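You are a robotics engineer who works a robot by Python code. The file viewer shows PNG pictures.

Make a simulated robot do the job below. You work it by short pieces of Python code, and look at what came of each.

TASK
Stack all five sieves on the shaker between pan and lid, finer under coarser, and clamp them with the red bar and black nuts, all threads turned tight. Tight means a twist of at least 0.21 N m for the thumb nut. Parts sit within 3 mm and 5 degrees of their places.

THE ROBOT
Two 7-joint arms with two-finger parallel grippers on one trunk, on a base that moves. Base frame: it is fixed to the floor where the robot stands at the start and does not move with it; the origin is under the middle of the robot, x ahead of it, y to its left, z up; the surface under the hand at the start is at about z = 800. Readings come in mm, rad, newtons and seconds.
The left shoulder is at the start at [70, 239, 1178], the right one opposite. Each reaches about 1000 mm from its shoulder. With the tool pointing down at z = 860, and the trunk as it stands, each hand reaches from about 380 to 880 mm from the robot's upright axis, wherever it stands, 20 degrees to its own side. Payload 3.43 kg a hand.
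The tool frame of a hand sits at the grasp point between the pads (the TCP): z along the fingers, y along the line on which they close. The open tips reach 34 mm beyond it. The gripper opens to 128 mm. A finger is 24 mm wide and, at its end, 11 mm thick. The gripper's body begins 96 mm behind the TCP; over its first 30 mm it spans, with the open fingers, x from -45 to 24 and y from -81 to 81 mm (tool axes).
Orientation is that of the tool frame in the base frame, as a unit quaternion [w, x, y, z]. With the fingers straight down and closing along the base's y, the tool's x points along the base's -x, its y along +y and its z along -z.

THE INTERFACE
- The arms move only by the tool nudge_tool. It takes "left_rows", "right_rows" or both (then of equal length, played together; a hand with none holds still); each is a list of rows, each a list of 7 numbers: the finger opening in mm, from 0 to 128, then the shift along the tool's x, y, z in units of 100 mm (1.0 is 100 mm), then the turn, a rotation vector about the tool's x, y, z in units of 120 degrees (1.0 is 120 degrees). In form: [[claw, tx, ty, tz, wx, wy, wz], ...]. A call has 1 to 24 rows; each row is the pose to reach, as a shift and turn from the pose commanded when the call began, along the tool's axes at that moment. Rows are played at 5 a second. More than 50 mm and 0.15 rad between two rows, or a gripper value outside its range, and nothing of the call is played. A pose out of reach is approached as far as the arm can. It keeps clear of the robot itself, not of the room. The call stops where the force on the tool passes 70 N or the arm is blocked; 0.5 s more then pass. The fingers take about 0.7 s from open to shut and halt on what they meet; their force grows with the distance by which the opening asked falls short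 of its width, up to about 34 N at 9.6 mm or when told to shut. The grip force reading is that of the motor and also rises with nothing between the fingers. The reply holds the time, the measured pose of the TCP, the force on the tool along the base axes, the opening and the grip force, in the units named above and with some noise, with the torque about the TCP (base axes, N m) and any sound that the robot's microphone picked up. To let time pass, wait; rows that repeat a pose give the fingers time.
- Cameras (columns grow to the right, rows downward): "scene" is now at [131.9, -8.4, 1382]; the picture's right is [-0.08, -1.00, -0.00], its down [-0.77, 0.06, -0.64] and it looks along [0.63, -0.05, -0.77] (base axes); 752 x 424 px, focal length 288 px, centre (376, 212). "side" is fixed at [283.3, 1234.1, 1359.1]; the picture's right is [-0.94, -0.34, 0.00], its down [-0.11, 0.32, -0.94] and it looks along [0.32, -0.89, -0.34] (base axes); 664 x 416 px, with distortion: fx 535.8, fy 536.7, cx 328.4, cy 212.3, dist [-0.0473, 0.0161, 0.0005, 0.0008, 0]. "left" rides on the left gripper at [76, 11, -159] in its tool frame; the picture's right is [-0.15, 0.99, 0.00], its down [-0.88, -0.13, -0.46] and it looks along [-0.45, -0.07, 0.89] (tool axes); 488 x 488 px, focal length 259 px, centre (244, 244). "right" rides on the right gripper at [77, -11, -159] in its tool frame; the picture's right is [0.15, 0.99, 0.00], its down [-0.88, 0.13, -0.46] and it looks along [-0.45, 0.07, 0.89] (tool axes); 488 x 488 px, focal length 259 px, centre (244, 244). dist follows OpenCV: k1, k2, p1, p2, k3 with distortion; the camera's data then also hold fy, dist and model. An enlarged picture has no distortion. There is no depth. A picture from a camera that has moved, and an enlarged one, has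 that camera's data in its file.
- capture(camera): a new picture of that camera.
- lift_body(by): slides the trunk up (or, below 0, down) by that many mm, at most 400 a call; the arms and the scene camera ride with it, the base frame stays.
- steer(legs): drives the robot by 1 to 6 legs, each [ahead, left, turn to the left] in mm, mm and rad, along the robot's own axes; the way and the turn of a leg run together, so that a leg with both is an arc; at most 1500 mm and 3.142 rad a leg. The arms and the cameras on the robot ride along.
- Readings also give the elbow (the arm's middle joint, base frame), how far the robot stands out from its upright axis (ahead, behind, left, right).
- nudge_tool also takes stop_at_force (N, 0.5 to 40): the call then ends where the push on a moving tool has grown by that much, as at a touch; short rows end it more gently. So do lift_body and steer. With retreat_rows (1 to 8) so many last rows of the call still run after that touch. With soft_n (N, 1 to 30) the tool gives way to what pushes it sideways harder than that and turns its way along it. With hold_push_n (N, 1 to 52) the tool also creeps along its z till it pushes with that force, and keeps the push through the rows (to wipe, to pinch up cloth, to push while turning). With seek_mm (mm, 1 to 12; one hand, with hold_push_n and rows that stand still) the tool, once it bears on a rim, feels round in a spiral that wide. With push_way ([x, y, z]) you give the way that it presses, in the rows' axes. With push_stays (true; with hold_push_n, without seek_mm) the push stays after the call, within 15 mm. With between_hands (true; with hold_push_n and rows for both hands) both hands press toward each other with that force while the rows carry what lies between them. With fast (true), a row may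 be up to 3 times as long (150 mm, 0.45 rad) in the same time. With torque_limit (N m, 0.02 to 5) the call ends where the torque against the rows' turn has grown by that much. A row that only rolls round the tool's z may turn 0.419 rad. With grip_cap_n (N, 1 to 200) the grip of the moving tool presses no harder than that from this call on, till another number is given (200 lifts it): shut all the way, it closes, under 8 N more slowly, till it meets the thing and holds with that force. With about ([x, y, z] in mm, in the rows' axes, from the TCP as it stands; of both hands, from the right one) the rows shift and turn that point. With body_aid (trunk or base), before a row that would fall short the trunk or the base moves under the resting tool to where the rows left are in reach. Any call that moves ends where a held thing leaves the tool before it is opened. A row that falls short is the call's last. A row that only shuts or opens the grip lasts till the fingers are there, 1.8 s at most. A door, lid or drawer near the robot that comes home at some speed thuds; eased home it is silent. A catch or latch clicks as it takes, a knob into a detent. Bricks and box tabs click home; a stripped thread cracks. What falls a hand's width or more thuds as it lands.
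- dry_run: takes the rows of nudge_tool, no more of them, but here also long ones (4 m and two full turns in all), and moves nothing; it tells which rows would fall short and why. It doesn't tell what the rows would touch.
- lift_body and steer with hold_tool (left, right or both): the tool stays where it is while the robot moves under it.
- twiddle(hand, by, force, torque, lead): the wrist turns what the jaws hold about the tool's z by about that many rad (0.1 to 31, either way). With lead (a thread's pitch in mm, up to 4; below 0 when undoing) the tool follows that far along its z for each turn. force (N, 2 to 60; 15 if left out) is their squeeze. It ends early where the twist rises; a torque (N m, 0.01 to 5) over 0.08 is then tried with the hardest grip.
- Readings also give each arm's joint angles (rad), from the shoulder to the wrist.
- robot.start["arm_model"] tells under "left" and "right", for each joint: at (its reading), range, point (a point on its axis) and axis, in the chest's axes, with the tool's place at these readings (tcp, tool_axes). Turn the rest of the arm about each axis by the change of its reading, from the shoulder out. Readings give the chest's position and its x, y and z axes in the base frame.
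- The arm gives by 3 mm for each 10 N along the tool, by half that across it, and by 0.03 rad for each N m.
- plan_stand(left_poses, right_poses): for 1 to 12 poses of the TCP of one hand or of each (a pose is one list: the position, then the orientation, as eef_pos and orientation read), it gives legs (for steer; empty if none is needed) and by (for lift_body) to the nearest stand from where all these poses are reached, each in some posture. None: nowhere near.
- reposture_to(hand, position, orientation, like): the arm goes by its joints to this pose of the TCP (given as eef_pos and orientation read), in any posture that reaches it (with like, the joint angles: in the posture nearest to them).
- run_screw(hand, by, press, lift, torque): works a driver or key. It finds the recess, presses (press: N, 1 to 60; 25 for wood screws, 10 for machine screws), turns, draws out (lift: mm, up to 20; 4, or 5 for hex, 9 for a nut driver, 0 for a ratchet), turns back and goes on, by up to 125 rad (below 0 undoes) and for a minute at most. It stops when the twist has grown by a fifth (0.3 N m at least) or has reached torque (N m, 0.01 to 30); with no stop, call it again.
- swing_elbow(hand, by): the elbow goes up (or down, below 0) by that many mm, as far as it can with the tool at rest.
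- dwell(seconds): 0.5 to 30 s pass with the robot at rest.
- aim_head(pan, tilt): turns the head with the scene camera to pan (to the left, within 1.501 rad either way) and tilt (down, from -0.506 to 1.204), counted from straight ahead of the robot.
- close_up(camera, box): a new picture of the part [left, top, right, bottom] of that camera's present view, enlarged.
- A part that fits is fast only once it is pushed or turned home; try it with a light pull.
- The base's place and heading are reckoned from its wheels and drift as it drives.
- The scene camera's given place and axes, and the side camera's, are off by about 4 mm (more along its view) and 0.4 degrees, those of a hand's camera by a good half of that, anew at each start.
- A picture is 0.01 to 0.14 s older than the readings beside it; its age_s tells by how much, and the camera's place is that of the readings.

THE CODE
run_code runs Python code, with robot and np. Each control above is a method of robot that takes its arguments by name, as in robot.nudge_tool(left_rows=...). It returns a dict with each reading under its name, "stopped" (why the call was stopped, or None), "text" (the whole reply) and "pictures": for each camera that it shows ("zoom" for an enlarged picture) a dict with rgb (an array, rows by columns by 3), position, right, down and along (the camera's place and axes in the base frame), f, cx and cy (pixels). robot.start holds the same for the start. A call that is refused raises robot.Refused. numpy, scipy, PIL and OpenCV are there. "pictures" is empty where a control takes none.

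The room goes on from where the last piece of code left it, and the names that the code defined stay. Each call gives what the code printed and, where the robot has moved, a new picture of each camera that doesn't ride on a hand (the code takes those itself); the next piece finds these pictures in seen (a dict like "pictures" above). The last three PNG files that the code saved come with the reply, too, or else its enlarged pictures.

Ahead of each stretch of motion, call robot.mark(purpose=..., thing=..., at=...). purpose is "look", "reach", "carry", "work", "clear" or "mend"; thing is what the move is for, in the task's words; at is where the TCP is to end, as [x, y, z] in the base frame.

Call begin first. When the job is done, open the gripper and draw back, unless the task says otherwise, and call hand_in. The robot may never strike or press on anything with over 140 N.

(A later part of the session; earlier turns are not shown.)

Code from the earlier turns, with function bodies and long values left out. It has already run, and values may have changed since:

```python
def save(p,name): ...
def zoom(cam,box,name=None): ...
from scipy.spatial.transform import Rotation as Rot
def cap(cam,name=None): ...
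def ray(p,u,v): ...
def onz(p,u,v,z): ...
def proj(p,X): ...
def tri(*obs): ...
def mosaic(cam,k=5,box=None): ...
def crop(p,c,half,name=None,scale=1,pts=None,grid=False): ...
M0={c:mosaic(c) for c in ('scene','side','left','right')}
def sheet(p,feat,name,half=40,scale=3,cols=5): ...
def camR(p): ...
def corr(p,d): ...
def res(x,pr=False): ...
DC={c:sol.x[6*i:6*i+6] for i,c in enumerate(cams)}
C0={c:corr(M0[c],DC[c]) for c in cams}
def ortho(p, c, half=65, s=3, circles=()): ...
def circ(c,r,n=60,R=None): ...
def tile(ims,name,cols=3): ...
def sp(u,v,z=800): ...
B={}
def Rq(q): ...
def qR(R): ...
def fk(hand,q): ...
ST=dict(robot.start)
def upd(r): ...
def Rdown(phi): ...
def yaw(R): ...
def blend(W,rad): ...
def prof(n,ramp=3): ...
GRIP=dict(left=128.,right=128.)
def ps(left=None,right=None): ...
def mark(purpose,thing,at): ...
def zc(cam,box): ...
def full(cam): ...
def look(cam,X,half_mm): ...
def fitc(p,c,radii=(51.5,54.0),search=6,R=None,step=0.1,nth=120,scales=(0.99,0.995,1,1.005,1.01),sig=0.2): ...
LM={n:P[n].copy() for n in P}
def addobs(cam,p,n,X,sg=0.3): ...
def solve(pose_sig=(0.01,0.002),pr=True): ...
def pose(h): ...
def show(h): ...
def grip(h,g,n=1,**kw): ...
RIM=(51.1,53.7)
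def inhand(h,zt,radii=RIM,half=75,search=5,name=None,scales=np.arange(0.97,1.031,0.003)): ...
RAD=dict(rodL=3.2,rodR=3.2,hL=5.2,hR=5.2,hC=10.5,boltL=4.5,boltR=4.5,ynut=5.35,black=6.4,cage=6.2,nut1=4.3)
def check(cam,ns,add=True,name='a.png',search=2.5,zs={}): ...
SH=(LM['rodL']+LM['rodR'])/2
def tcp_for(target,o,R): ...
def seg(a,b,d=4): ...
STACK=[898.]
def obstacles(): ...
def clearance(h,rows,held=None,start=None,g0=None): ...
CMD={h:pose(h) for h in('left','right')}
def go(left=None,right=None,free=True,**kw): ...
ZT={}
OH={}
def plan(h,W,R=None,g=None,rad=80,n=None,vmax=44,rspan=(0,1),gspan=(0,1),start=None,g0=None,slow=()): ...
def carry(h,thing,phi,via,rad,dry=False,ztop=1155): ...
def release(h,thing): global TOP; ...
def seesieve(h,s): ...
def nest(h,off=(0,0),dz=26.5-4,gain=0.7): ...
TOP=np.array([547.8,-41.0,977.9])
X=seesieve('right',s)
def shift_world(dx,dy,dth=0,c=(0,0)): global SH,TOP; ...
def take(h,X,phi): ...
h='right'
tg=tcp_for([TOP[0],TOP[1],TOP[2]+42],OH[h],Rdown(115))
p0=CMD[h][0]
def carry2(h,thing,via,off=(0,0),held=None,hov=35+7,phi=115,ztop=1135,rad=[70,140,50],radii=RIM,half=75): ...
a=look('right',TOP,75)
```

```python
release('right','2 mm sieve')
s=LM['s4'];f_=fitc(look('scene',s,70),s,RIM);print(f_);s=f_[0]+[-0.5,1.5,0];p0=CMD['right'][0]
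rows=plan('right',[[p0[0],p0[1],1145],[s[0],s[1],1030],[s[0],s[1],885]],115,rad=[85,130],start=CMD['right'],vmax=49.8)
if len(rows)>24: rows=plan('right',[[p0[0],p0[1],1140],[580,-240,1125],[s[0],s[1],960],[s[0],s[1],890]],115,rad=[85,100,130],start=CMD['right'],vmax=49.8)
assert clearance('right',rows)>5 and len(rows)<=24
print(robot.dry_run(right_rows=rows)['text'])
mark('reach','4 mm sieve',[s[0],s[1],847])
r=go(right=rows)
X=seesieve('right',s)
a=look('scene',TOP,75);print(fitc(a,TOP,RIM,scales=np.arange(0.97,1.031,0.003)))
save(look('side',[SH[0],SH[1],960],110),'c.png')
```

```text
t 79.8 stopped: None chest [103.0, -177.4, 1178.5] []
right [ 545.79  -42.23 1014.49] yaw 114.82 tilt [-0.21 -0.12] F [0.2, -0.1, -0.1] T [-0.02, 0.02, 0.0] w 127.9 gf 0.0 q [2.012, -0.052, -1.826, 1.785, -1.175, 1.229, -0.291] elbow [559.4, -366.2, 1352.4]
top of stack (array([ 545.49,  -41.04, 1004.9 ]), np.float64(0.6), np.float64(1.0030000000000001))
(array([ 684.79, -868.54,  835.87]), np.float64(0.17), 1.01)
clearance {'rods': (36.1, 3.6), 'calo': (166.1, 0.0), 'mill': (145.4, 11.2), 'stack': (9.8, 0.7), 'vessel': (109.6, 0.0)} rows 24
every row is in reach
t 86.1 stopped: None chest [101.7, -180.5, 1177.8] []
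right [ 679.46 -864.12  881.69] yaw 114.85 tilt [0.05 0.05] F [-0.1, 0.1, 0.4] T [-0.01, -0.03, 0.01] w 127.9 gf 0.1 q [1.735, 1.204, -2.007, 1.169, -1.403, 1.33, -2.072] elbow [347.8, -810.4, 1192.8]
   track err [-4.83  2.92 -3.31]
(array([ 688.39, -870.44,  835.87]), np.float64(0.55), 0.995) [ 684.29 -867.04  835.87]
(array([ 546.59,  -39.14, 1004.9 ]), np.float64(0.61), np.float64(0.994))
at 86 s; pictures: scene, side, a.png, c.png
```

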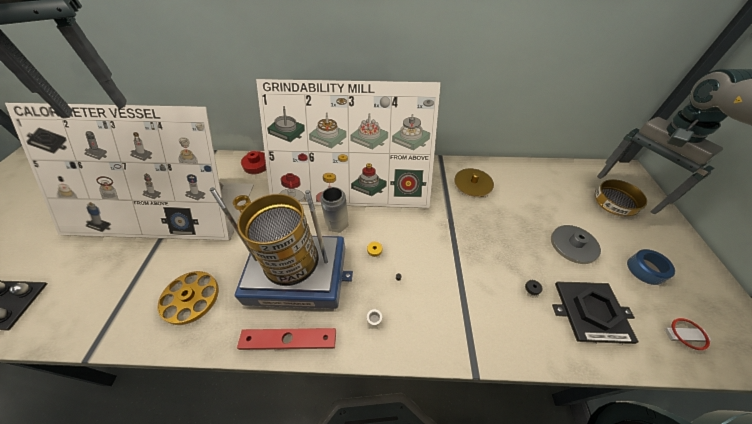

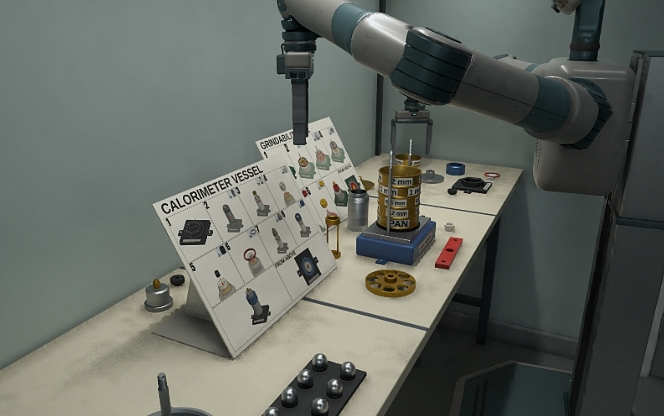

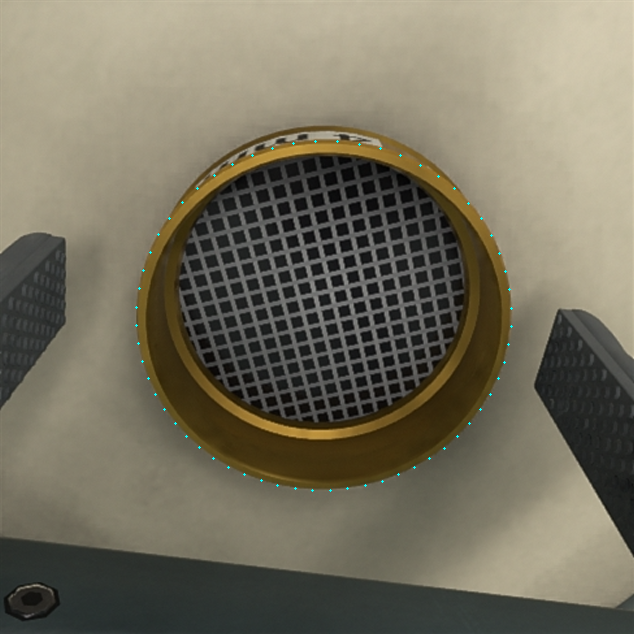

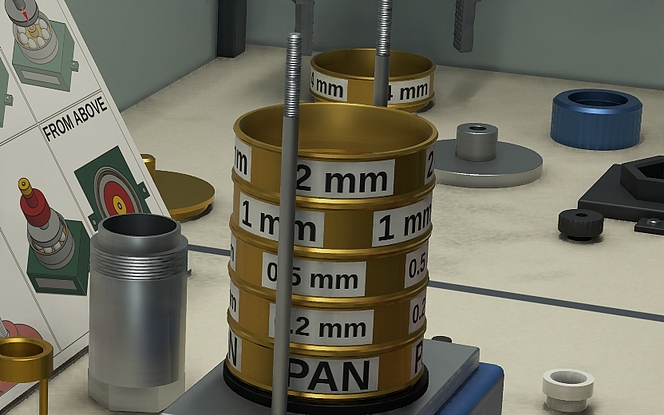

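```python
pm,Rm=pose('right');CMD['right']=(pm+[0.7,-0.4,1.0],Rot.from_matrix([Rm,CMD['right'][1]]).mean().as_matrix())
take('right',X,115)
carry2('right','4 mm sieve',[560,-250,1157],off=(0.2,0.4),rad=[70,160,50])
```

```text
t 87.3 stopped: None chest [101.7, -180.4, 1177.8] []
right [ 688.22 -870.74  847.06] yaw 114.86 tilt [ 0.03 -0.03] F [0.5, -0.2, 0.1] T [0.03, -0.02, -0.02] w 127.9 gf 0.1 q [1.644, 1.161, -1.998, 1.079, -1.367, 1.265, -2.122] elbow [367.5, -800.4, 1180.0]
   track err [-0.18 -0.3   0.06]
in hand [ 0.5  -0.4  11.19] score 0.55 scale 0.997 world [ 687.65 -870.46  835.87]
t 87.9 stopped: None chest [101.7, -180.5, 1177.8] []
right [ 688.27 -871.07  846.74] yaw 114.86 tilt [-0.02 -0.04] F [0.1, -0.7, 0.7] T [-0.04, -0.03, 0.0] w 106.7 gf 33.5 q [1.644, 1.159, -1.998, 1.077, -1.367, 1.265, -2.124] elbow [366.7, -799.9, 1178.9]
in hand [ 0.8  -0.1  10.87] score 0.54 scale 0.997 world [ 687.84 -870.39  835.87]
clearance {'rods': (20.6, 23.0), 'calo': (214.3, 23.0), 'mill': (158.1, 12.1), 'stack': (83.6, 23.0), 'vessel': (191.1, 23.0)} rows 23
t 93.8 stopped: None chest [103.6, -177.5, 1177.9] []
right [ 549.69  -45.3  1138.27] yaw 114.90 tilt [-0.03  0.01] F [-0.3, 0.5, -1.1] T [-0.01, 0.02, -0.03] w 106.7 gf 34.0 q [2.164, -0.012, -1.695, 1.67, -0.99, 1.403, -0.408] elbow [527.5, -380.5, 1413.6]
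   track err [ 3.56 -3.98  3.27]
in hand [ 0.8   0.   10.87] score 0.6 scale 0.997 world [ 549.34  -44.57 1127.4 ]
t 95.3 stopped: None chest [102.7, -177.8, 1178.3] []
right [ 548.22  -40.14 1059.31] yaw 114.85 tilt [0.07 0.05] F [-0.2, -0.6, -1.2] T [0.01, 0.01, 0.0] w 106.7 gf 34.1 q [2.077, -0.038, -1.785, 1.758, -1.1, 1.274, -0.335] elbow [544.1, -373.5, 1377.4]
   track err [2.1  1.18 1.54]
in hand [ 0.7  -0.1  10.87] score 0.57 scale 0.997 world [ 547.85  -39.53 1048.44]
TOP [ 545.49  -41.04 1004.9 ] SH [ 544.89  -40.94 1071.59]
right rodL [ 554.39   32.08 1071.54] d [0.6 1.6 0. ] score 0.94 r 3.05
right hL [413.77  38.05 812.84] d [0.2 2.1 0. ] score 0.89 r 5.25
right hC [408.5  -33.98 812.86] d [0.2 1.9 0. ] score 0.8 r 10.50
at 95 s; pictures: scene, side, a.png, b.png
```

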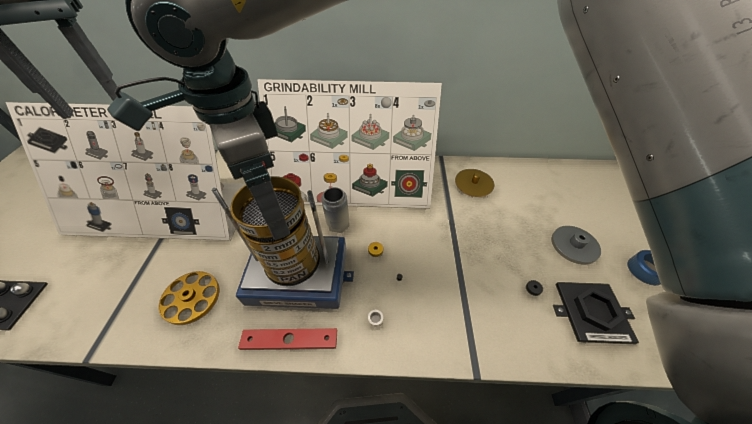

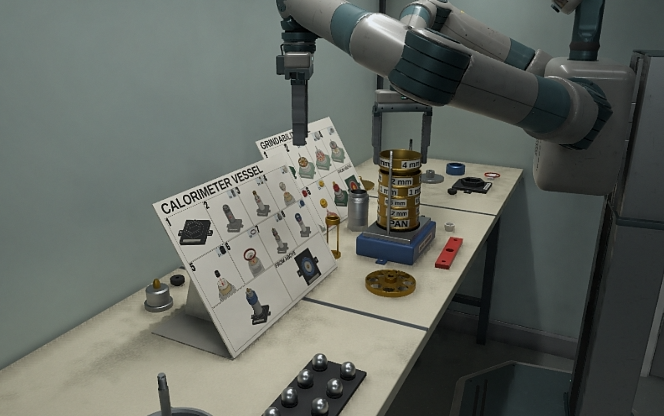

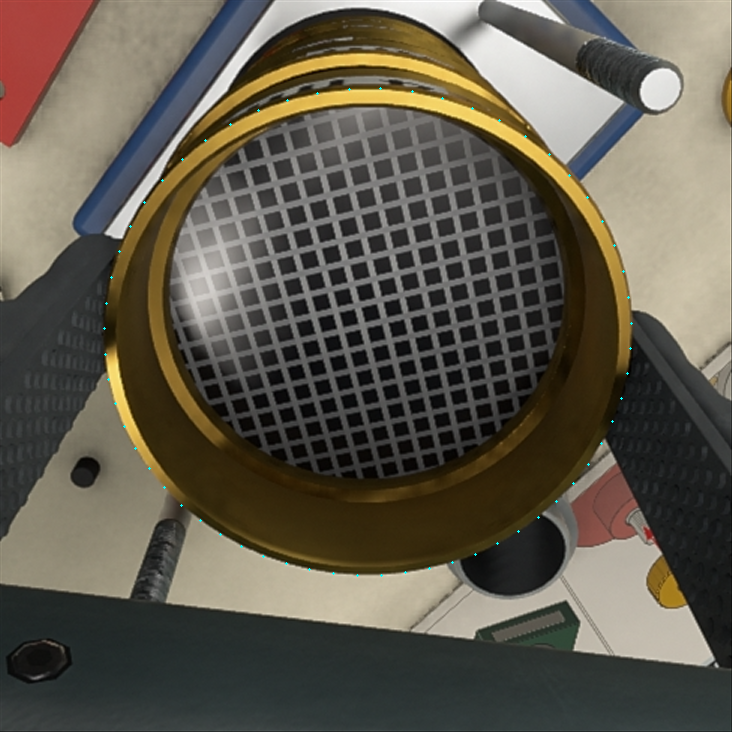

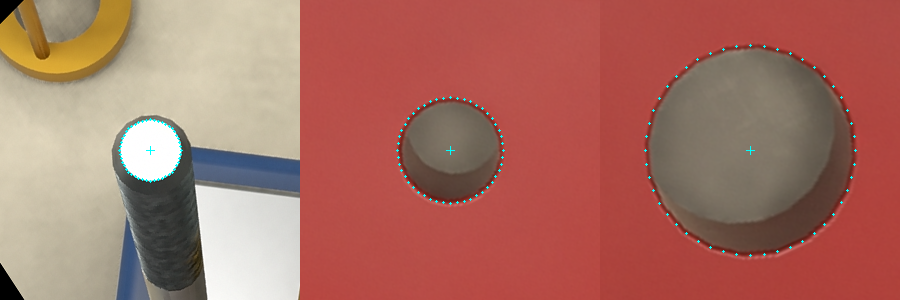

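```python
a=look('right',TOP,75);print(fitc(a,TOP+[0.3,2,0],RIM,search=2,scales=(1,)))
crop(a,(244,130),(244,130),'a.png',3,pts=np.vstack([circ(TOP+[0.3,2,0],53.7),circ(TOP+[0.3,2,0],51.1)]));
nest('right',off=(0.3,1.7),gain=0.65)
```

```text
(array([ 545.89,  -38.74, 1004.9 ]), np.float64(0.3), 1)
need [ -2.06   0.2  -21.04]
t 97.1 stopped: stopped in row 6 (right hand): the force on the tool changed by as much as was asked; the commanded pose now lies on the row's line, as far along as the tool got chest [102.6, -177.5, 1178.3] ["stopped in row 6 (right hand): the force on the tool changed by as much as was asked; the commanded pose now lies on the row's line, as far along as the tool got"]
right [ 547.53  -42.57 1043.05] yaw 114.86 tilt [0.11 0.03] F [-0.2, 0.9, 0.2] T [0.01, 0.06, 0.0] w 106.7 gf 34.4 q [2.059, -0.04, -1.801, 1.773, -1.126, 1.253, -0.318] elbow [545.2, -372.2, 1372.6]
in hand [ 0.8  -0.1  10.87] score 0.57 scale 0.997 world [ 547.02  -42.   1032.25]
at 97 s; pictures: scene, side, a.png, c.png
```

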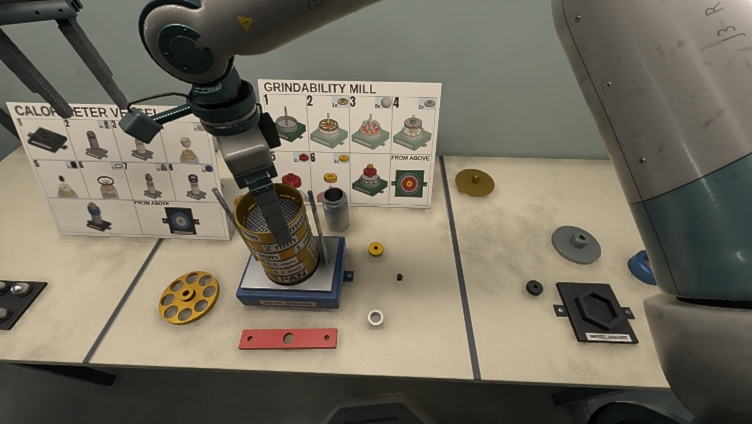

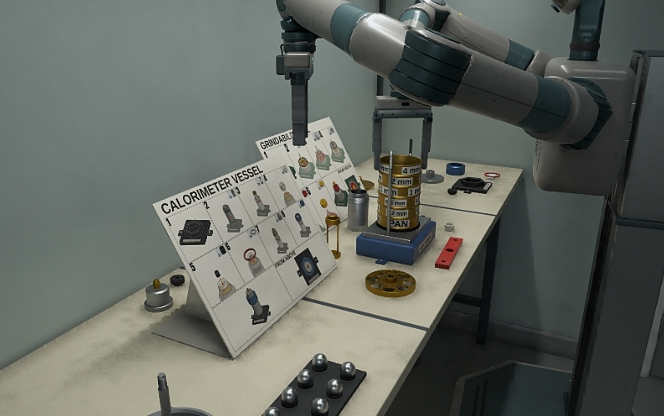

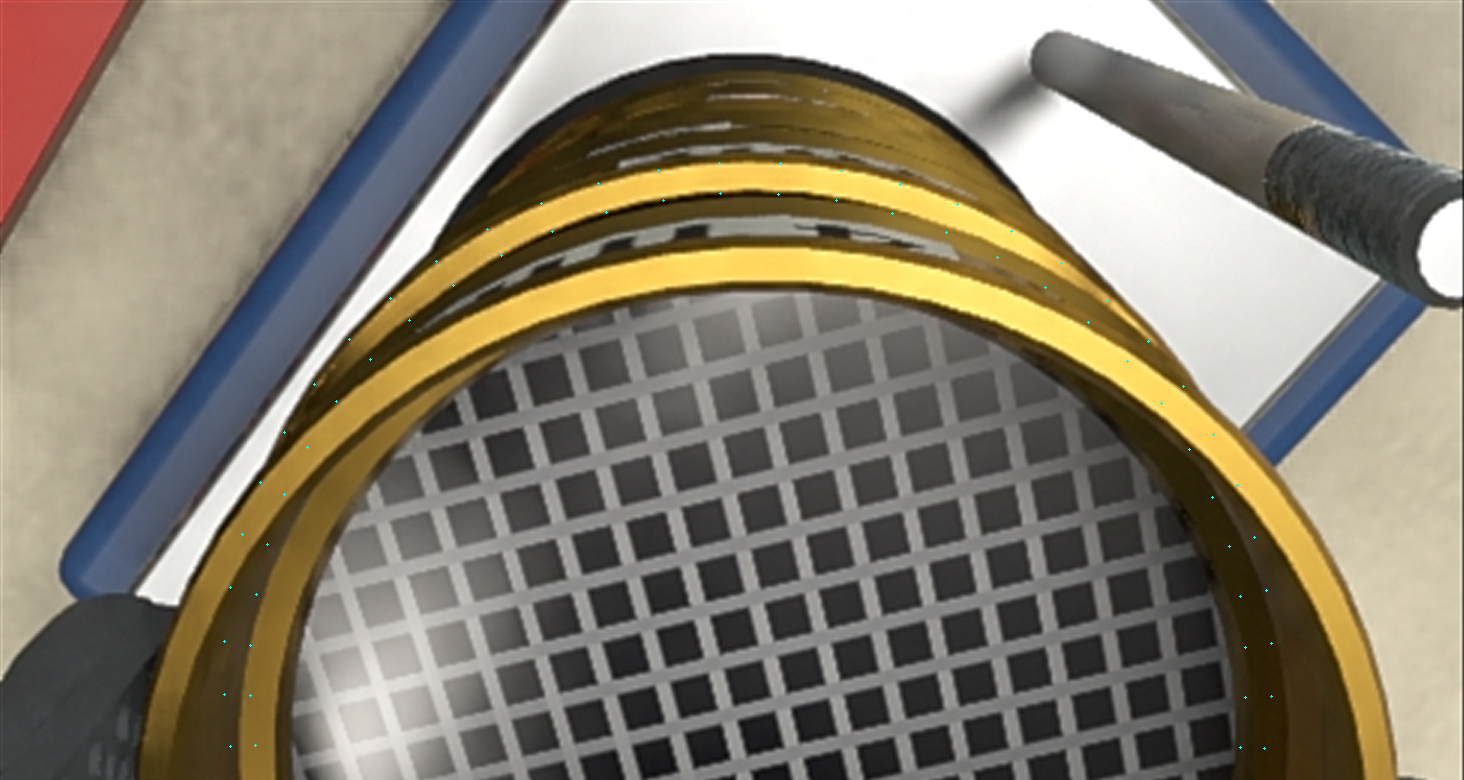

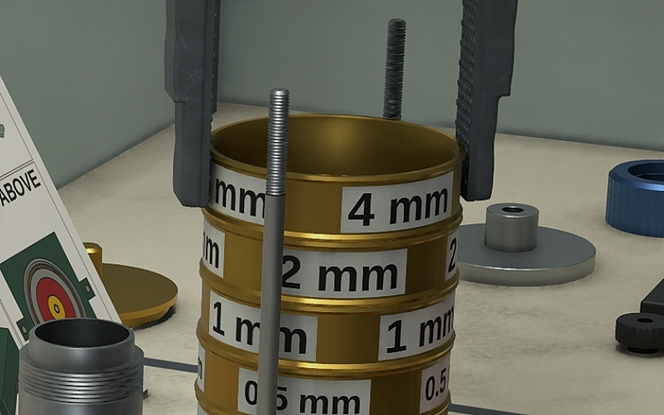

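```python
release('right','4 mm sieve')
check('right',['rodL'],add=False,name=None)
s=LM['knob'];p0=CMD['right'][0]
rows=plan('right',[[p0[0],p0[1],1150],[620,-330,1110],[s[0],s[1],990],[s[0],s[1],895]],115,g=48,rad=[70,130,70],start=CMD['right'],vmax=48,gspan=(0.4,0.85))
assert clearance('right',rows)>5 and len(rows)<=24
print(robot.dry_run(right_rows=rows)['text'])
mark('reach','lid',[s[0],s[1],851])
r=go(right=rows)
X=check('right',['knob'],add=False,search=6)['knob'];cap('right','b.png')
a=look('scene',TOP,75);print(fitc(a,TOP,RIM,scales=np.arange(0.97,1.031,0.003)));check('scene',['rodL','rodR'],add=False,name=None)
save(look('side',[SH[0],SH[1],960],120),'c.png')
```

```text
t 97.8 stopped: None chest [102.5, -177.8, 1178.3] []
right [ 547.54  -42.71 1043.16] yaw 114.86 tilt [ 0.04 -0.02] F [0.6, -0.2, -0.1] T [0.0, -0.01, -0.03] w 127.6 gf 0.2 q [2.058, -0.042, -1.801, 1.772, -1.124, 1.255, -0.319] elbow [545.2, -372.2, 1372.6]
top of stack (array([ 547.19,  -42.14, 1031.9 ]), np.float64(0.62), np.float64(1.0))
right rodL [ 554.49   30.08 1071.54] d [ 0.7 -0.4  0. ] score 0.93 r 2.99
clearance {'rods': (37.6, 3.4), 'calo': (174.1, 0.0), 'mill': (54.1, 13.5), 'stack': (8.3, 1.4), 'vessel': (129.2, 0.0)} rows 19
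every row is in reach
t 102.7 stopped: None chest [102.3, -179.9, 1177.6] []
right [ 788.24 -513.44  895.53] yaw 114.74 tilt [0.09 0.22] F [-0.3, -0.5, -0.6] T [0.05, 0.01, 0.0] w 48.5 gf 0.0 q [1.726, 0.738, -1.967, 1.433, -1.412, 1.293, -1.351] elbow [503.7, -684.8, 1218.2]
   track err [-1.06 -0.84  0.53]
right knob [ 789.5 -513.2  837. ] d [ 0.2 -0.6  0. ] score 0.76 r 7.12
(array([ 547.19,  -40.94, 1031.9 ]), np.float64(0.61), np.float64(0.994))
scene rodL [ 553.79   30.48 1071.54] d [0. 0. 0.] score 0.59 r 2.99
scene rodR [ 536.19 -112.36 1071.65] d [0.2 0.  0. ] score 0.69 r 2.99
at 103 s; pictures: scene, side, a.png, b.png, c.png
```

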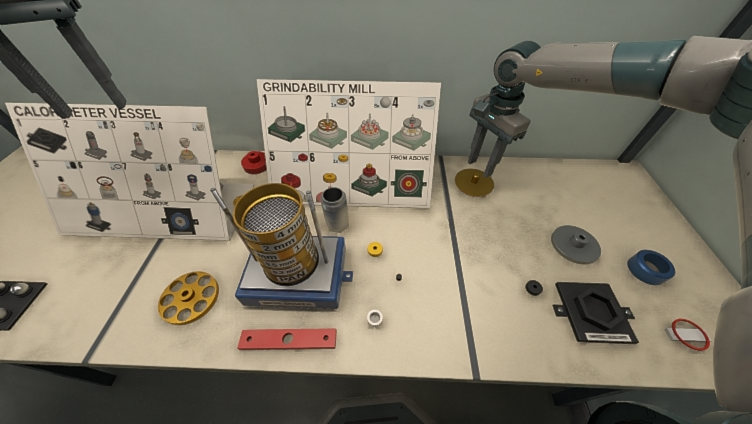

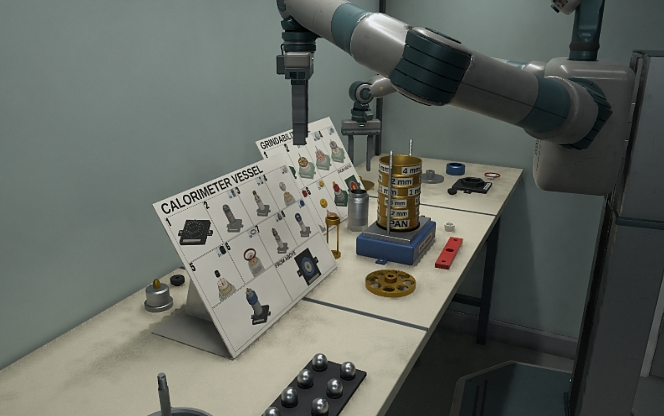

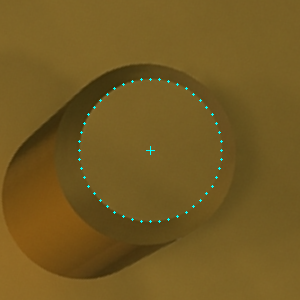

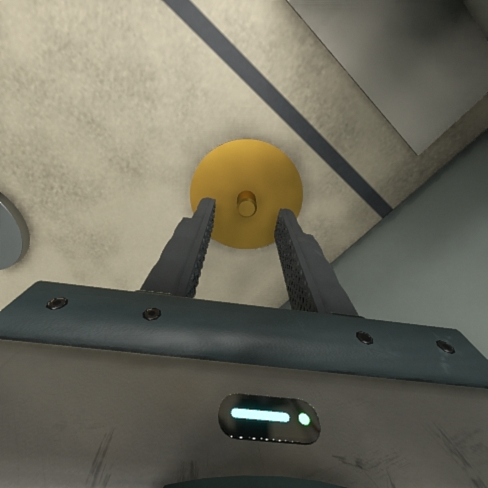

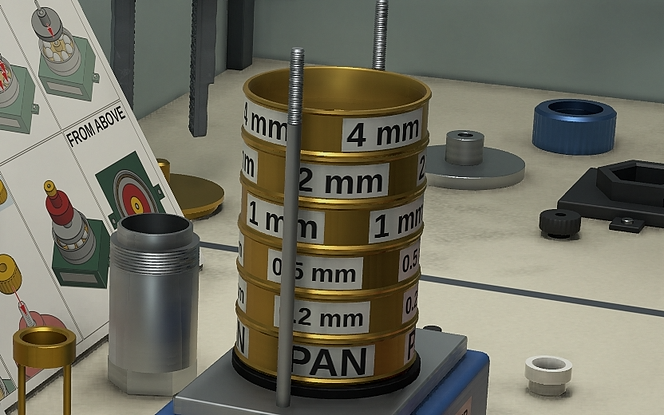

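```python
TOP=np.array([546.5,-41.5,1032.3]);STACK[-1]=1032.3
r=go(right=plan('right',[[X[0]+0.3,X[1],851]],115,vmax=22,start=CMD['right']));assert not r['stopped']
r=grip('right',0)
zt=pose('right')[0][2]-837
inhand('right',zt,radii=(7.08,),half=14,search=3,name='b.png',scales=np.arange(0.95,1.05,0.005))
ZT['right']=pose('right')[0][2]-812.7
OH['right']=inhand('right',ZT['right'],radii=(53.7,),name='a.png')
```

```text
t 104.0 stopped: None chest [102.3, -179.9, 1177.6] []
right [ 787.33 -514.16  850.99] yaw 115.16 tilt [-0.09  0.13] F [-0.6, -0.3, 0.2] T [0.04, -0.02, 0.02] w 48.5 gf 0.0 q [1.656, 0.726, -1.972, 1.407, -1.447, 1.237, -1.361] elbow [509.0, -681.3, 1194.6]
   track err [-2.47 -0.96 -0.01]
t 104.6 stopped: None chest [102.3, -179.9, 1177.6] []
right [ 787.39 -513.8   850.8 ] yaw 115.17 tilt [-0.1   0.12] F [0.0, -0.9, 0.9] T [0.03, -0.04, -0.04] w 17.1 gf 34.0 q [1.655, 0.724, -1.972, 1.407, -1.447, 1.237, -1.361] elbow [509.0, -681.3, 1194.6]
in hand [-0.2  0.  13.8] score 0.65 scale 1.005 world [ 787.45 -513.95  837.  ]
in hand [ 0.5 -0.1 38.1] score 0.67 scale 1.009 world [ 787.02 -513.31  812.7 ]
at 105 s; pictures: scene, side, b.png, a.png
```

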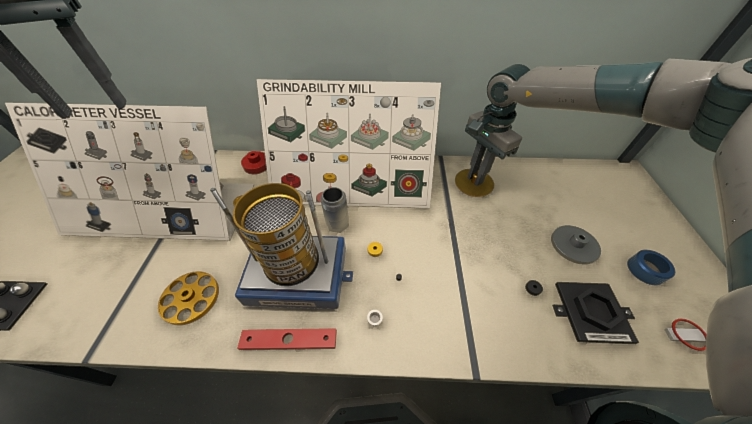

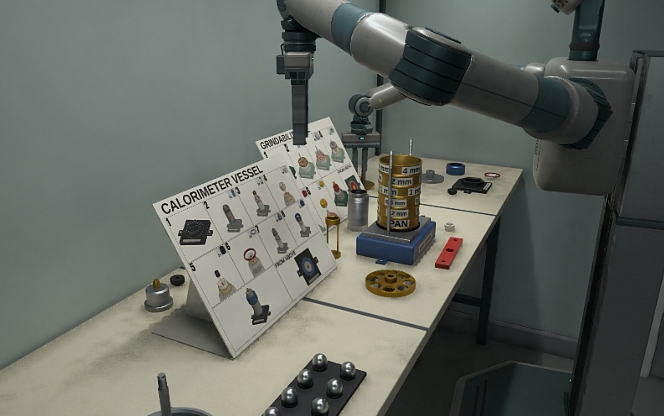

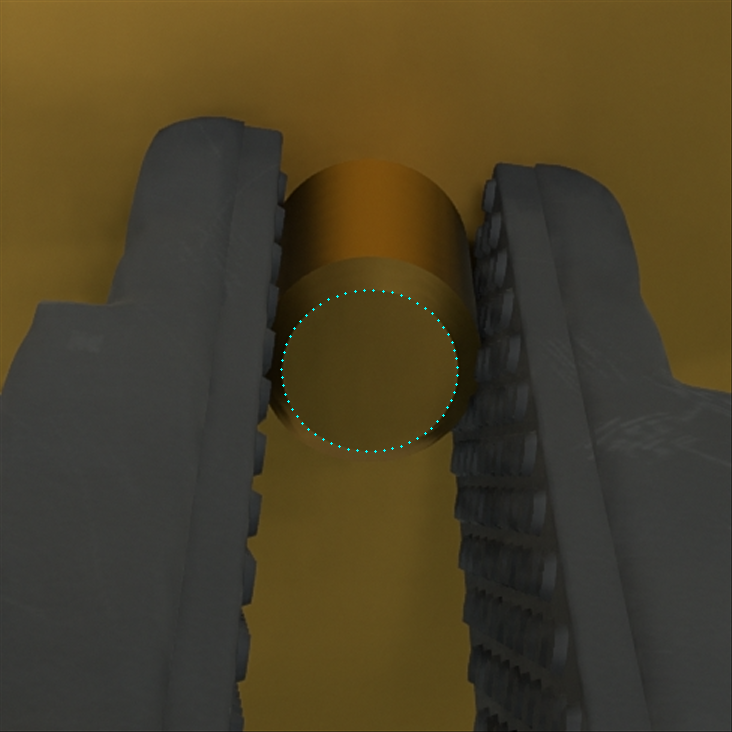

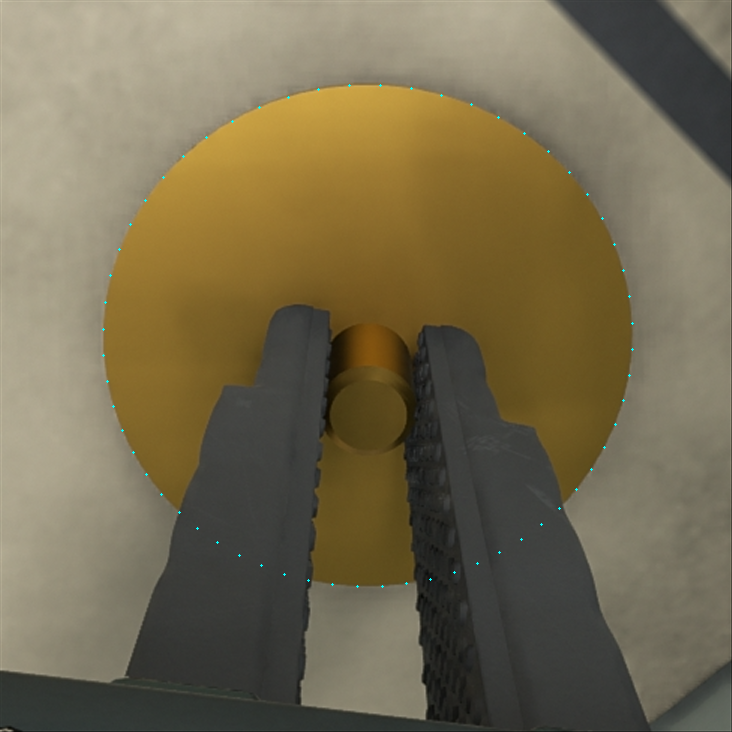

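```python
carry2('right','lid',[580,-250,1164],off=(-0.5,0.5),held=(54,38,50.5,9),hov=12+7,ztop=1142,radii=(54.1,))
```

```text
clearance {'rods': (22.2, 18.0), 'calo': (232.9, 18.0), 'mill': (26.1, 5.0), 'stack': (59.9, 18.0), 'vessel': (177.7, 8.6)} rows 18
t 109.2 stopped: None chest [102.8, -177.8, 1178.1] []
right [ 546.4   -37.82 1140.87] yaw 115.19 tilt [-0.07  0.07] F [-0.1, 0.3, -0.7] T [-0.02, 0.02, -0.02] w 17.0 gf 34.3 q [2.168, -0.021, -1.688, 1.663, -0.984, 1.407, -0.41] elbow [523.9, -376.5, 1412.4]
   track err [ 0.1   3.59 -1.13]
in hand [ 0.7 -0.2 38.1] score 0.66 scale 1.000 world [ 545.87  -37.22 1102.78]
t 110.4 stopped: None chest [103.8, -177.9, 1177.5] []
right [ 544.63  -42.   1091.28] yaw 115.20 tilt [-0.03  0.18] F [-0.1, 0.3, -1.4] T [0.01, -0.02, 0.0] w 17.0 gf 34.2 q [2.117, -0.028, -1.751, 1.735, -1.049, 1.314, -0.365] elbow [535.3, -374.3, 1395.8]
   track err [-1.68 -0.59  1.89]
in hand [ 0.7 -0.2 38.1] score 0.67 scale 1.000 world [ 544.12  -41.34 1053.19]
TOP [ 546.5  -41.5 1032.3] SH [ 544.89  -40.94 1071.59]
right rodL [ 553.49   30.18 1071.54] d [-0.3 -0.3  0. ] score 0.95 r 3.05
right hL [412.87  36.15 812.84] d [-0.7  0.2  0. ] score 0.89 r 5.25
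right hC [407.6  -35.78 812.86] d [-0.7  0.1  0. ] score 0.84 r 10.50
at 110 s; pictures: scene, side, a.png, b.png
```

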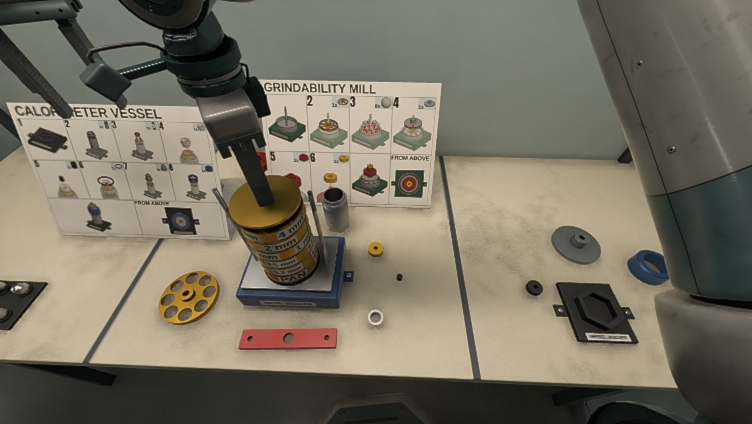

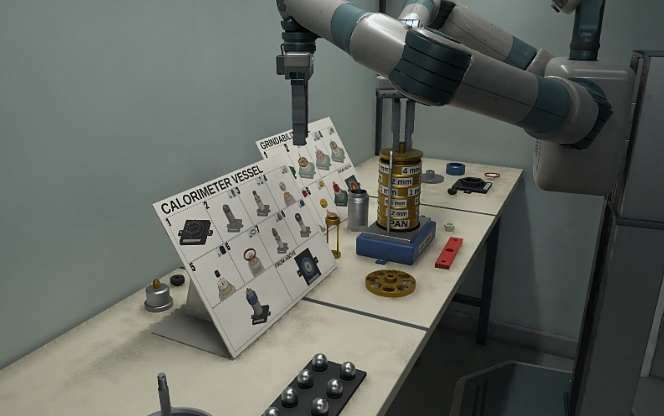

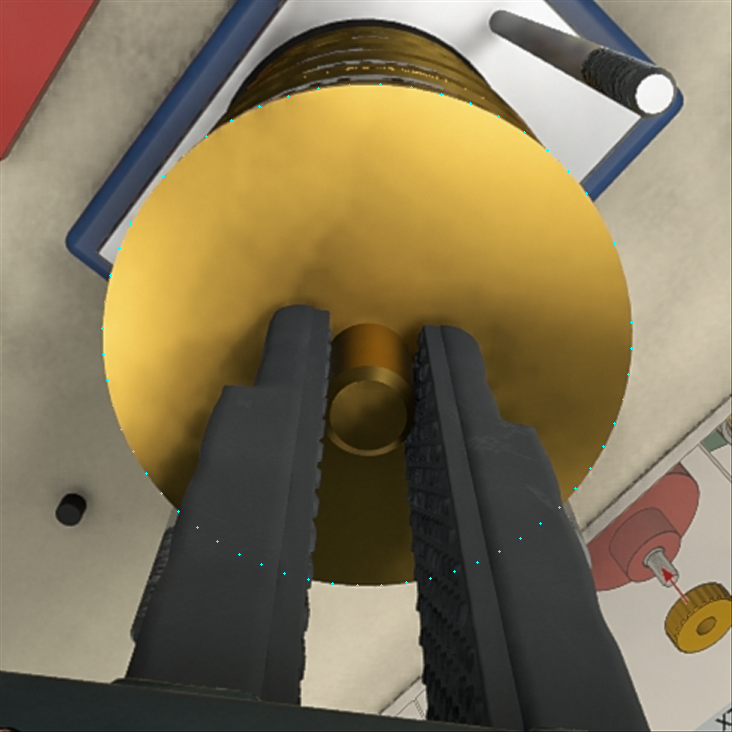

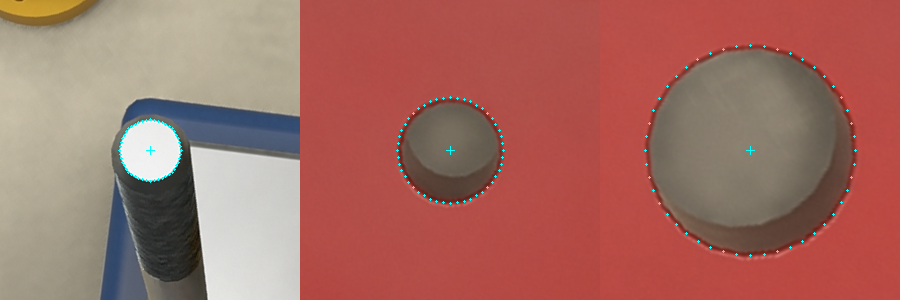

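```python
h='right';p,R=pose(h);tg=tcp_for([545.5,-41.4,1030.5],OH[h],R);tg[:2]=p[:2]+0.7*(tg[:2]-p[:2]);d=p[2]-tg[2]
r=go(right=plan(h,[tg+[0,0,d-3],tg],R,rad=2,n=7),stop_at_force=10)
inhand(h,ZT[h],radii=(54.1,));check(h,['rodL'],add=False,name=None)
save(look('side',[SH[0],SH[1],1030],70),'c.png');save(look('scene',[SH[0],SH[1],1020],70),'b.png')
```

```text
t 112.3 stopped: stopped in row 7 (right hand): the force on the tool changed by as much as was asked; the commanded pose now lies on the row's line, as far along as the tool got chest [103.8, -177.9, 1177.3] ["stopped in row 7 (right hand): the force on the tool changed by as much as was asked; the commanded pose now lies on the row's line, as far along as the tool got"]
right [ 547.21  -41.   1076.66] yaw 115.26 tilt [-0.03  0.02] F [0.4, 0.4, -0.3] T [0.0, 0.0, -0.01] w 17.0 gf 34.2 q [2.096, -0.031, -1.766, 1.747, -1.075, 1.295, -0.353] elbow [539.7, -372.6, 1389.4]
in hand [ 0.6 -0.2 38.1] score 0.68 scale 1.000 world [ 546.75  -40.53 1038.57]
right rodL [ 554.89   31.18 1071.54] d [1.1 0.7 0. ] score 0.96 r 3.05
at 112 s; pictures: scene, side, c.png, b.png
```

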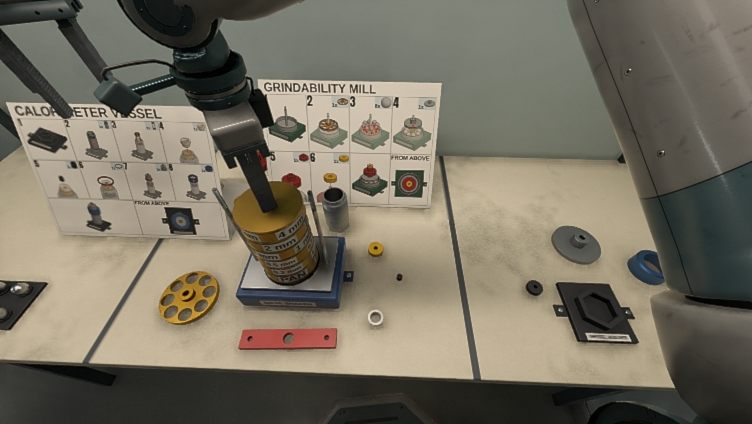

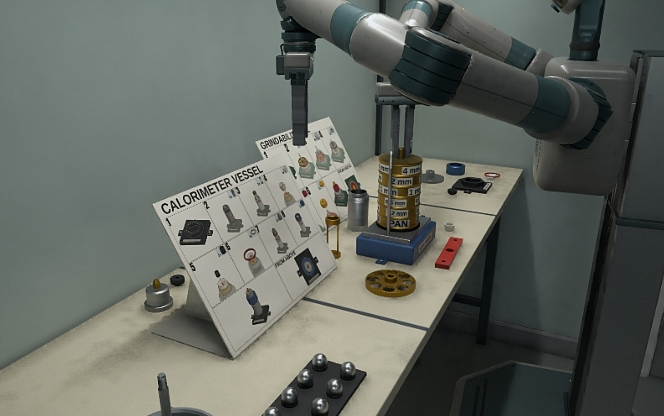

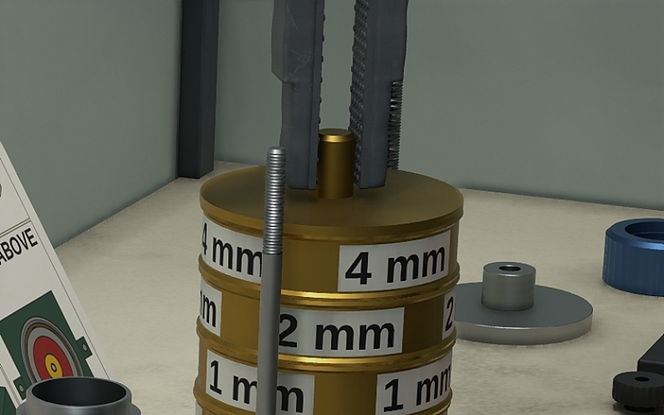

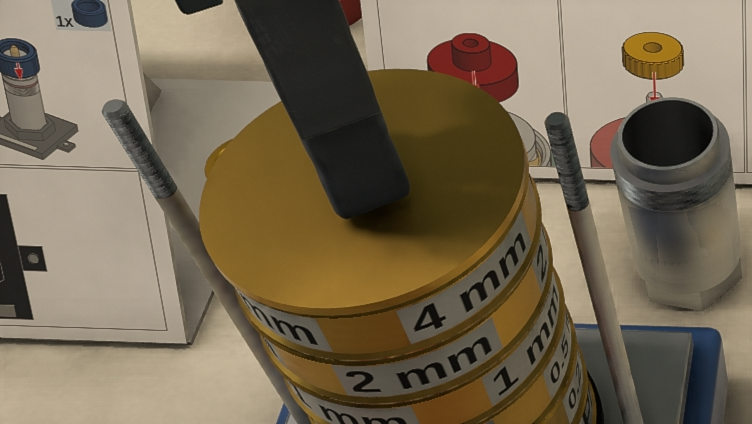

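```python
import inspect
def clearance(h,rows,held=None,start=None,g0=None,box=None):
    p0,R0=start if start is not None else pose(h);rows=np.array([[GRIP[h] if g0 is None else g0,0,0,0,0,0,0]]+rows);O=obstacles();out={}
    O['knob']=np.vstack([circ([SH[0]+.7,SH[1],z],9,12) for z in (1040,1050,1062)])
    tt=np.linspace(0,len(rows)-1,4*len(rows));rr=np.stack([np.interp(tt,np.arange(len(rows)),rows[:,j]) for j in range(7)],1)
    cy=11 if h=='left' else -11
    for t,w in zip(tt,rr):
        p=p0+R0@w[1:4]*100;R=R0@Rot.from_rotvec(w[4:]*np.radians(120)).as_matrix();g=w[0]/2
        if held: g=max(g,held[3] if len(held)>3 else held[0])
        if box: g=max(g,box[1][1])
        boxes=[((-15,g,-96),(15,g+18,34)),((-15,-g-18,-96),(15,-g,34)),((-45,-67,-150),(27,67,-96)),((-45,-45,-280),(45,45,-150)),((40,cy-22,-195),(102,cy+22,-147))]+([box] if box else [])
        for n,X in O.items():
            Y=(X-p)@R;d=min(np.linalg.norm(np.maximum(np.maximum(np.array(lo)-Y,Y-np.array(hi)),0),axis=1).min() for lo,hi in boxes)
            if held: d=min(d,np.hypot(np.maximum(np.hypot(Y[:,0],Y[:,1])-held[0],0),np.maximum(np.maximum(held[1]-Y[:,2],Y[:,2]-held[2]),0)).min())
            if n=='rods': d-=4
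            if n not in out or d<out[n][0]: out[n]=(round(float(d),1),round(float(t),1))
    print('clearance',out,'rows',len(rows)-1);return min(v[0] for v in out.values())
p0=pose('right')[0];mark('clear','lid',p0+[0,0,40])
grip('right',56)
STACK.append(1037.3)
LM['knob']=np.array([545.6,-41.2,1061.6]);check('right',['rodL','knob'],add=False,name='b.png')
s=LM['hC'];bar_phi=np.degrees(np.arctan2(*(LM['hL']-LM['hR'])[1::-1]));print(bar_phi)
p0=CMD['right'][0]
rows=plan('right',[[p0[0],p0[1],1130],[398,s[1],1115],[s[0]-1,s[1],868]],bar_phi,g=60,rad=[40,70],start=CMD['right'],vmax=40,rspan=(0.15,0.6),gspan=(0.1,0.3))
clearance('right',rows)
print(robot.dry_run(right_rows=rows)['text'])
```

```text
t 112.9 stopped: None chest [103.8, -177.8, 1177.5] []
right [ 547.2   -42.12 1076.43] yaw 115.29 tilt [-0.11  0.08] F [-1.1, -0.1, 0.3] T [-0.01, -0.01, -0.01] w 55.8 gf 0.1 q [2.096, -0.033, -1.766, 1.742, -1.073, 1.299, -0.356] elbow [540.1, -374.3, 1387.8]
right rodL [ 553.89   29.78 1071.54] d [ 0.1 -0.7  0. ] score 0.96 r 3.05
right knob [ 546.6  -42.9 1061.6] d [ 1.  -1.7  0. ] score 0.72 r 7.12
85.85560833440736
clearance {'rods': (38.5, 2.6), 'calo': (217.6, 0.0), 'mill': (252.4, 0.0), 'stack': (6.2, 0.0), 'vessel': (159.9, 0.0), 'knob': (18.1, 0.0)} rows 14
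every row is in reach
at 113 s; pictures: scene, side, b.png
```

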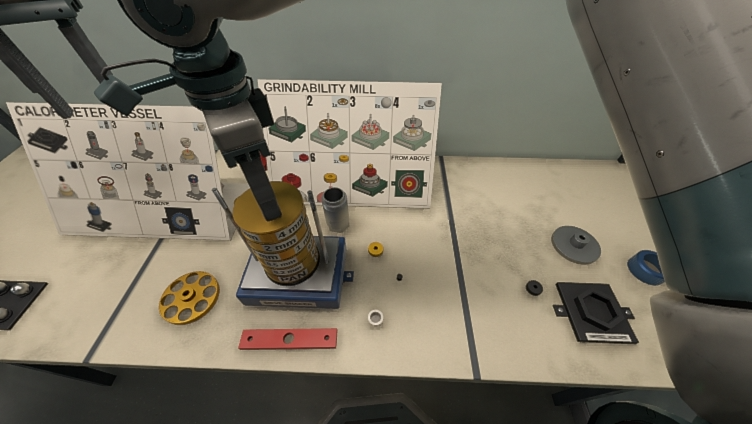

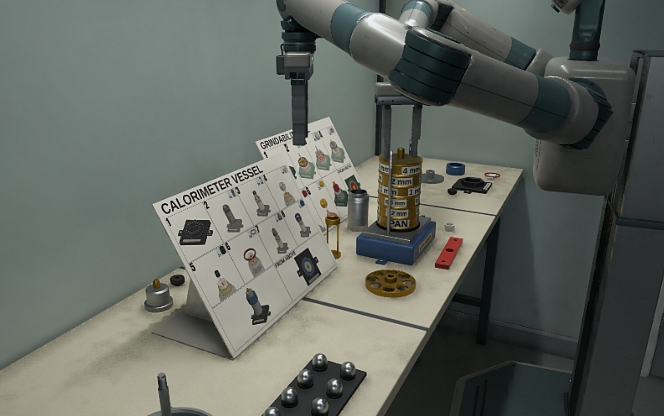

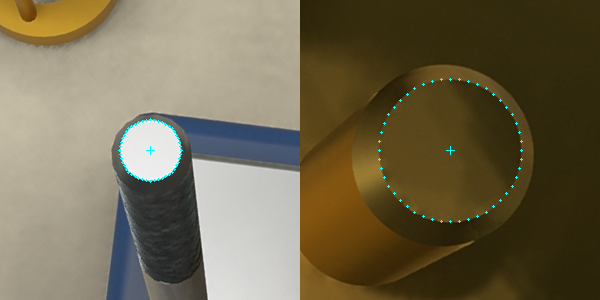

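```python
mark('reach','red bar',[s[0],s[1],837])
r=go(right=rows)
ob=check('right',['hL','hC','hR'],add=False,name='b.png',search=4);cap('right','a.png')
save(look('side',[470,-40,980],170),'c.png')
```

```text
t 116.2 stopped: None chest [103.0, -178.6, 1180.0] []
right [406.54 -35.94 866.52] yaw 85.47 tilt [ 0.04 -0.08] F [0.1, 0.2, -0.3] T [-0.02, 0.01, 0.0] w 58.5 gf 0.1 q [1.913, -0.293, -2.025, 2.068, -1.522, 0.937, 0.778] elbow [549.5, -266.6, 1302.0]
   track err [-0.77 -0.06 -1.48]
right hL [414.17  36.55 812.84] d [0.6 0.6 0. ] score 0.92 r 5.30
right hC [409.1  -35.58 812.86] d [0.8 0.3 0. ] score 0.8 r 10.40
right hR [ 403.77 -107.7   812.89] d [0.6 0.  0. ] score 0.81 r 5.10
at 116 s; pictures: scene, side, b.png, a.png, c.png
```

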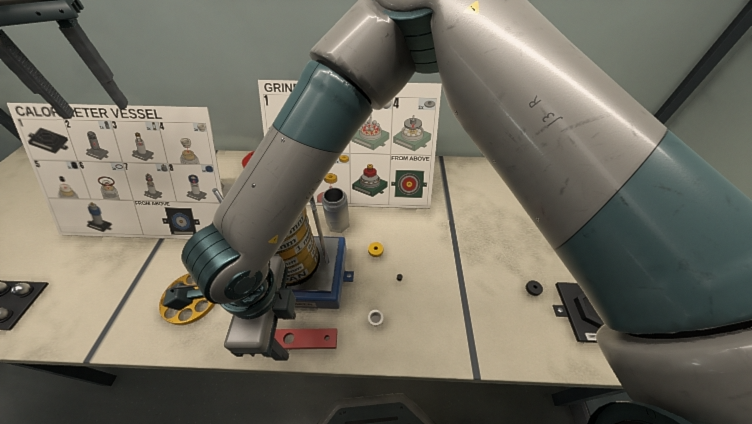

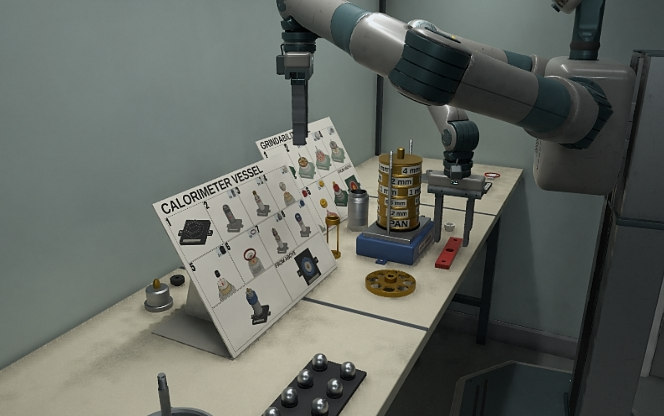

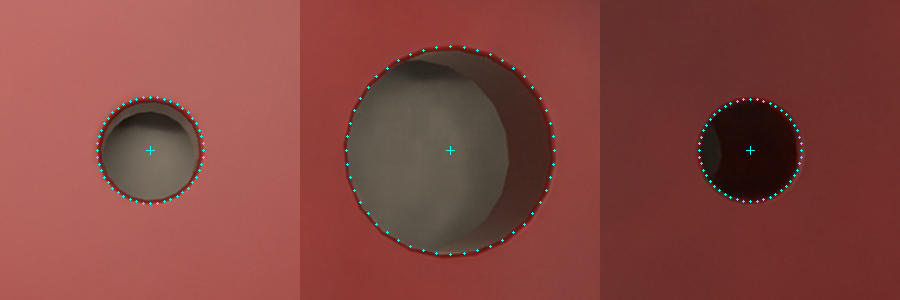

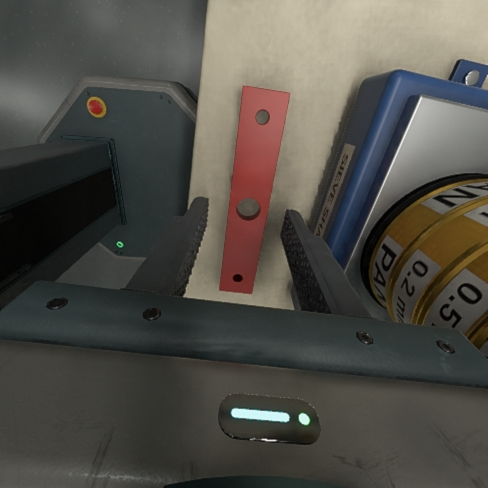

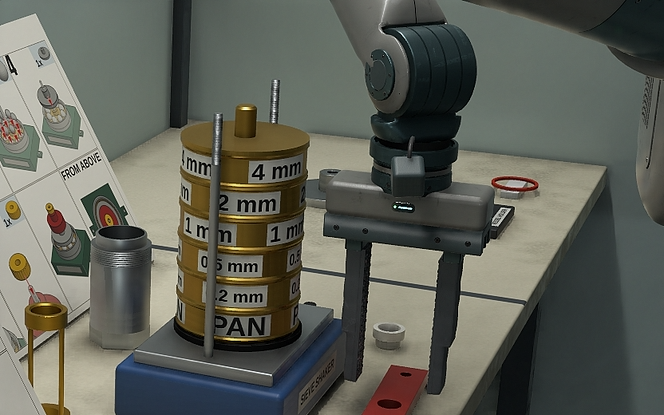

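```python
X=ob['hC']
r=go(right=plan('right',[[X[0]-0.3,X[1],838]],bar_phi+0.1,n=6,start=CMD['right']),stop_at_force=6)
r=grip('right',20)
def bar_inhand(zt,name='b.png'):
    p,R=pose('right');out={};ims=[]
    for n,x in(('hL',72),('hC',0),('hR',-72)):
        c=p+R@np.array([x,0,zt]);a=look('right',c,RAD[n]+8);X,s_,k_=fitc(a,c,(RAD[n],),R=R,search=4,scales=np.arange(0.94,1.06,0.01),nth=60,step=0.05,sig=0.12)
        out[n]=R.T@(X-p);print(n,out[n],'world',X,s_,'r %.2f'%(k_*RAD[n]));ims.append(ortho(a,X,half=15,s=12,circles=(RAD[n]*k_,)))
    tile(ims,name);print('span',np.linalg.norm(out['hL']-out['hR']));return out
ZT['right']=pose('right')[0][2]-812.85
BH=bar_inhand(ZT['right']);cap('right','a.png');
```

```text
t 118.1 stopped: None chest [103.1, -177.8, 1177.9] []
right [408.   -35.83 839.49] yaw 86.06 tilt [-0.08 -0.06] F [0.8, 0.1, 0.6] T [0.0, 0.02, -0.03] w 58.5 gf 0.1 q [1.765, -0.26, -2.007, 2.044, -1.623, 1.056, 0.777] elbow [566.6, -279.9, 1243.9]
t 118.6 stopped: None chest [103.1, -177.9, 1177.9] []
right [409.65 -35.79 838.24] yaw 85.90 tilt [-0.23 -0.12] F [-0.7, 0.3, 1.6] T [-0.18, 0.03, -0.01] w 33.8 gf 34.1 q [1.763, -0.26, -2.007, 2.042, -1.623, 1.056, 0.775] elbow [570.0, -277.4, 1242.8]
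hL [72.    0.1  25.39] world [414.79  35.97 812.68] 0.9 r 5.30
hC [-0.3  -0.1  25.39] world [409.43 -36.14 812.85] 0.8 r 10.61
hR [-72.6   -0.2   25.39] world [ 404.16 -108.24  813.02] 0.83 r 5.04
span 144.60031120298464
at 119 s; pictures: scene, side, b.png, a.png
```

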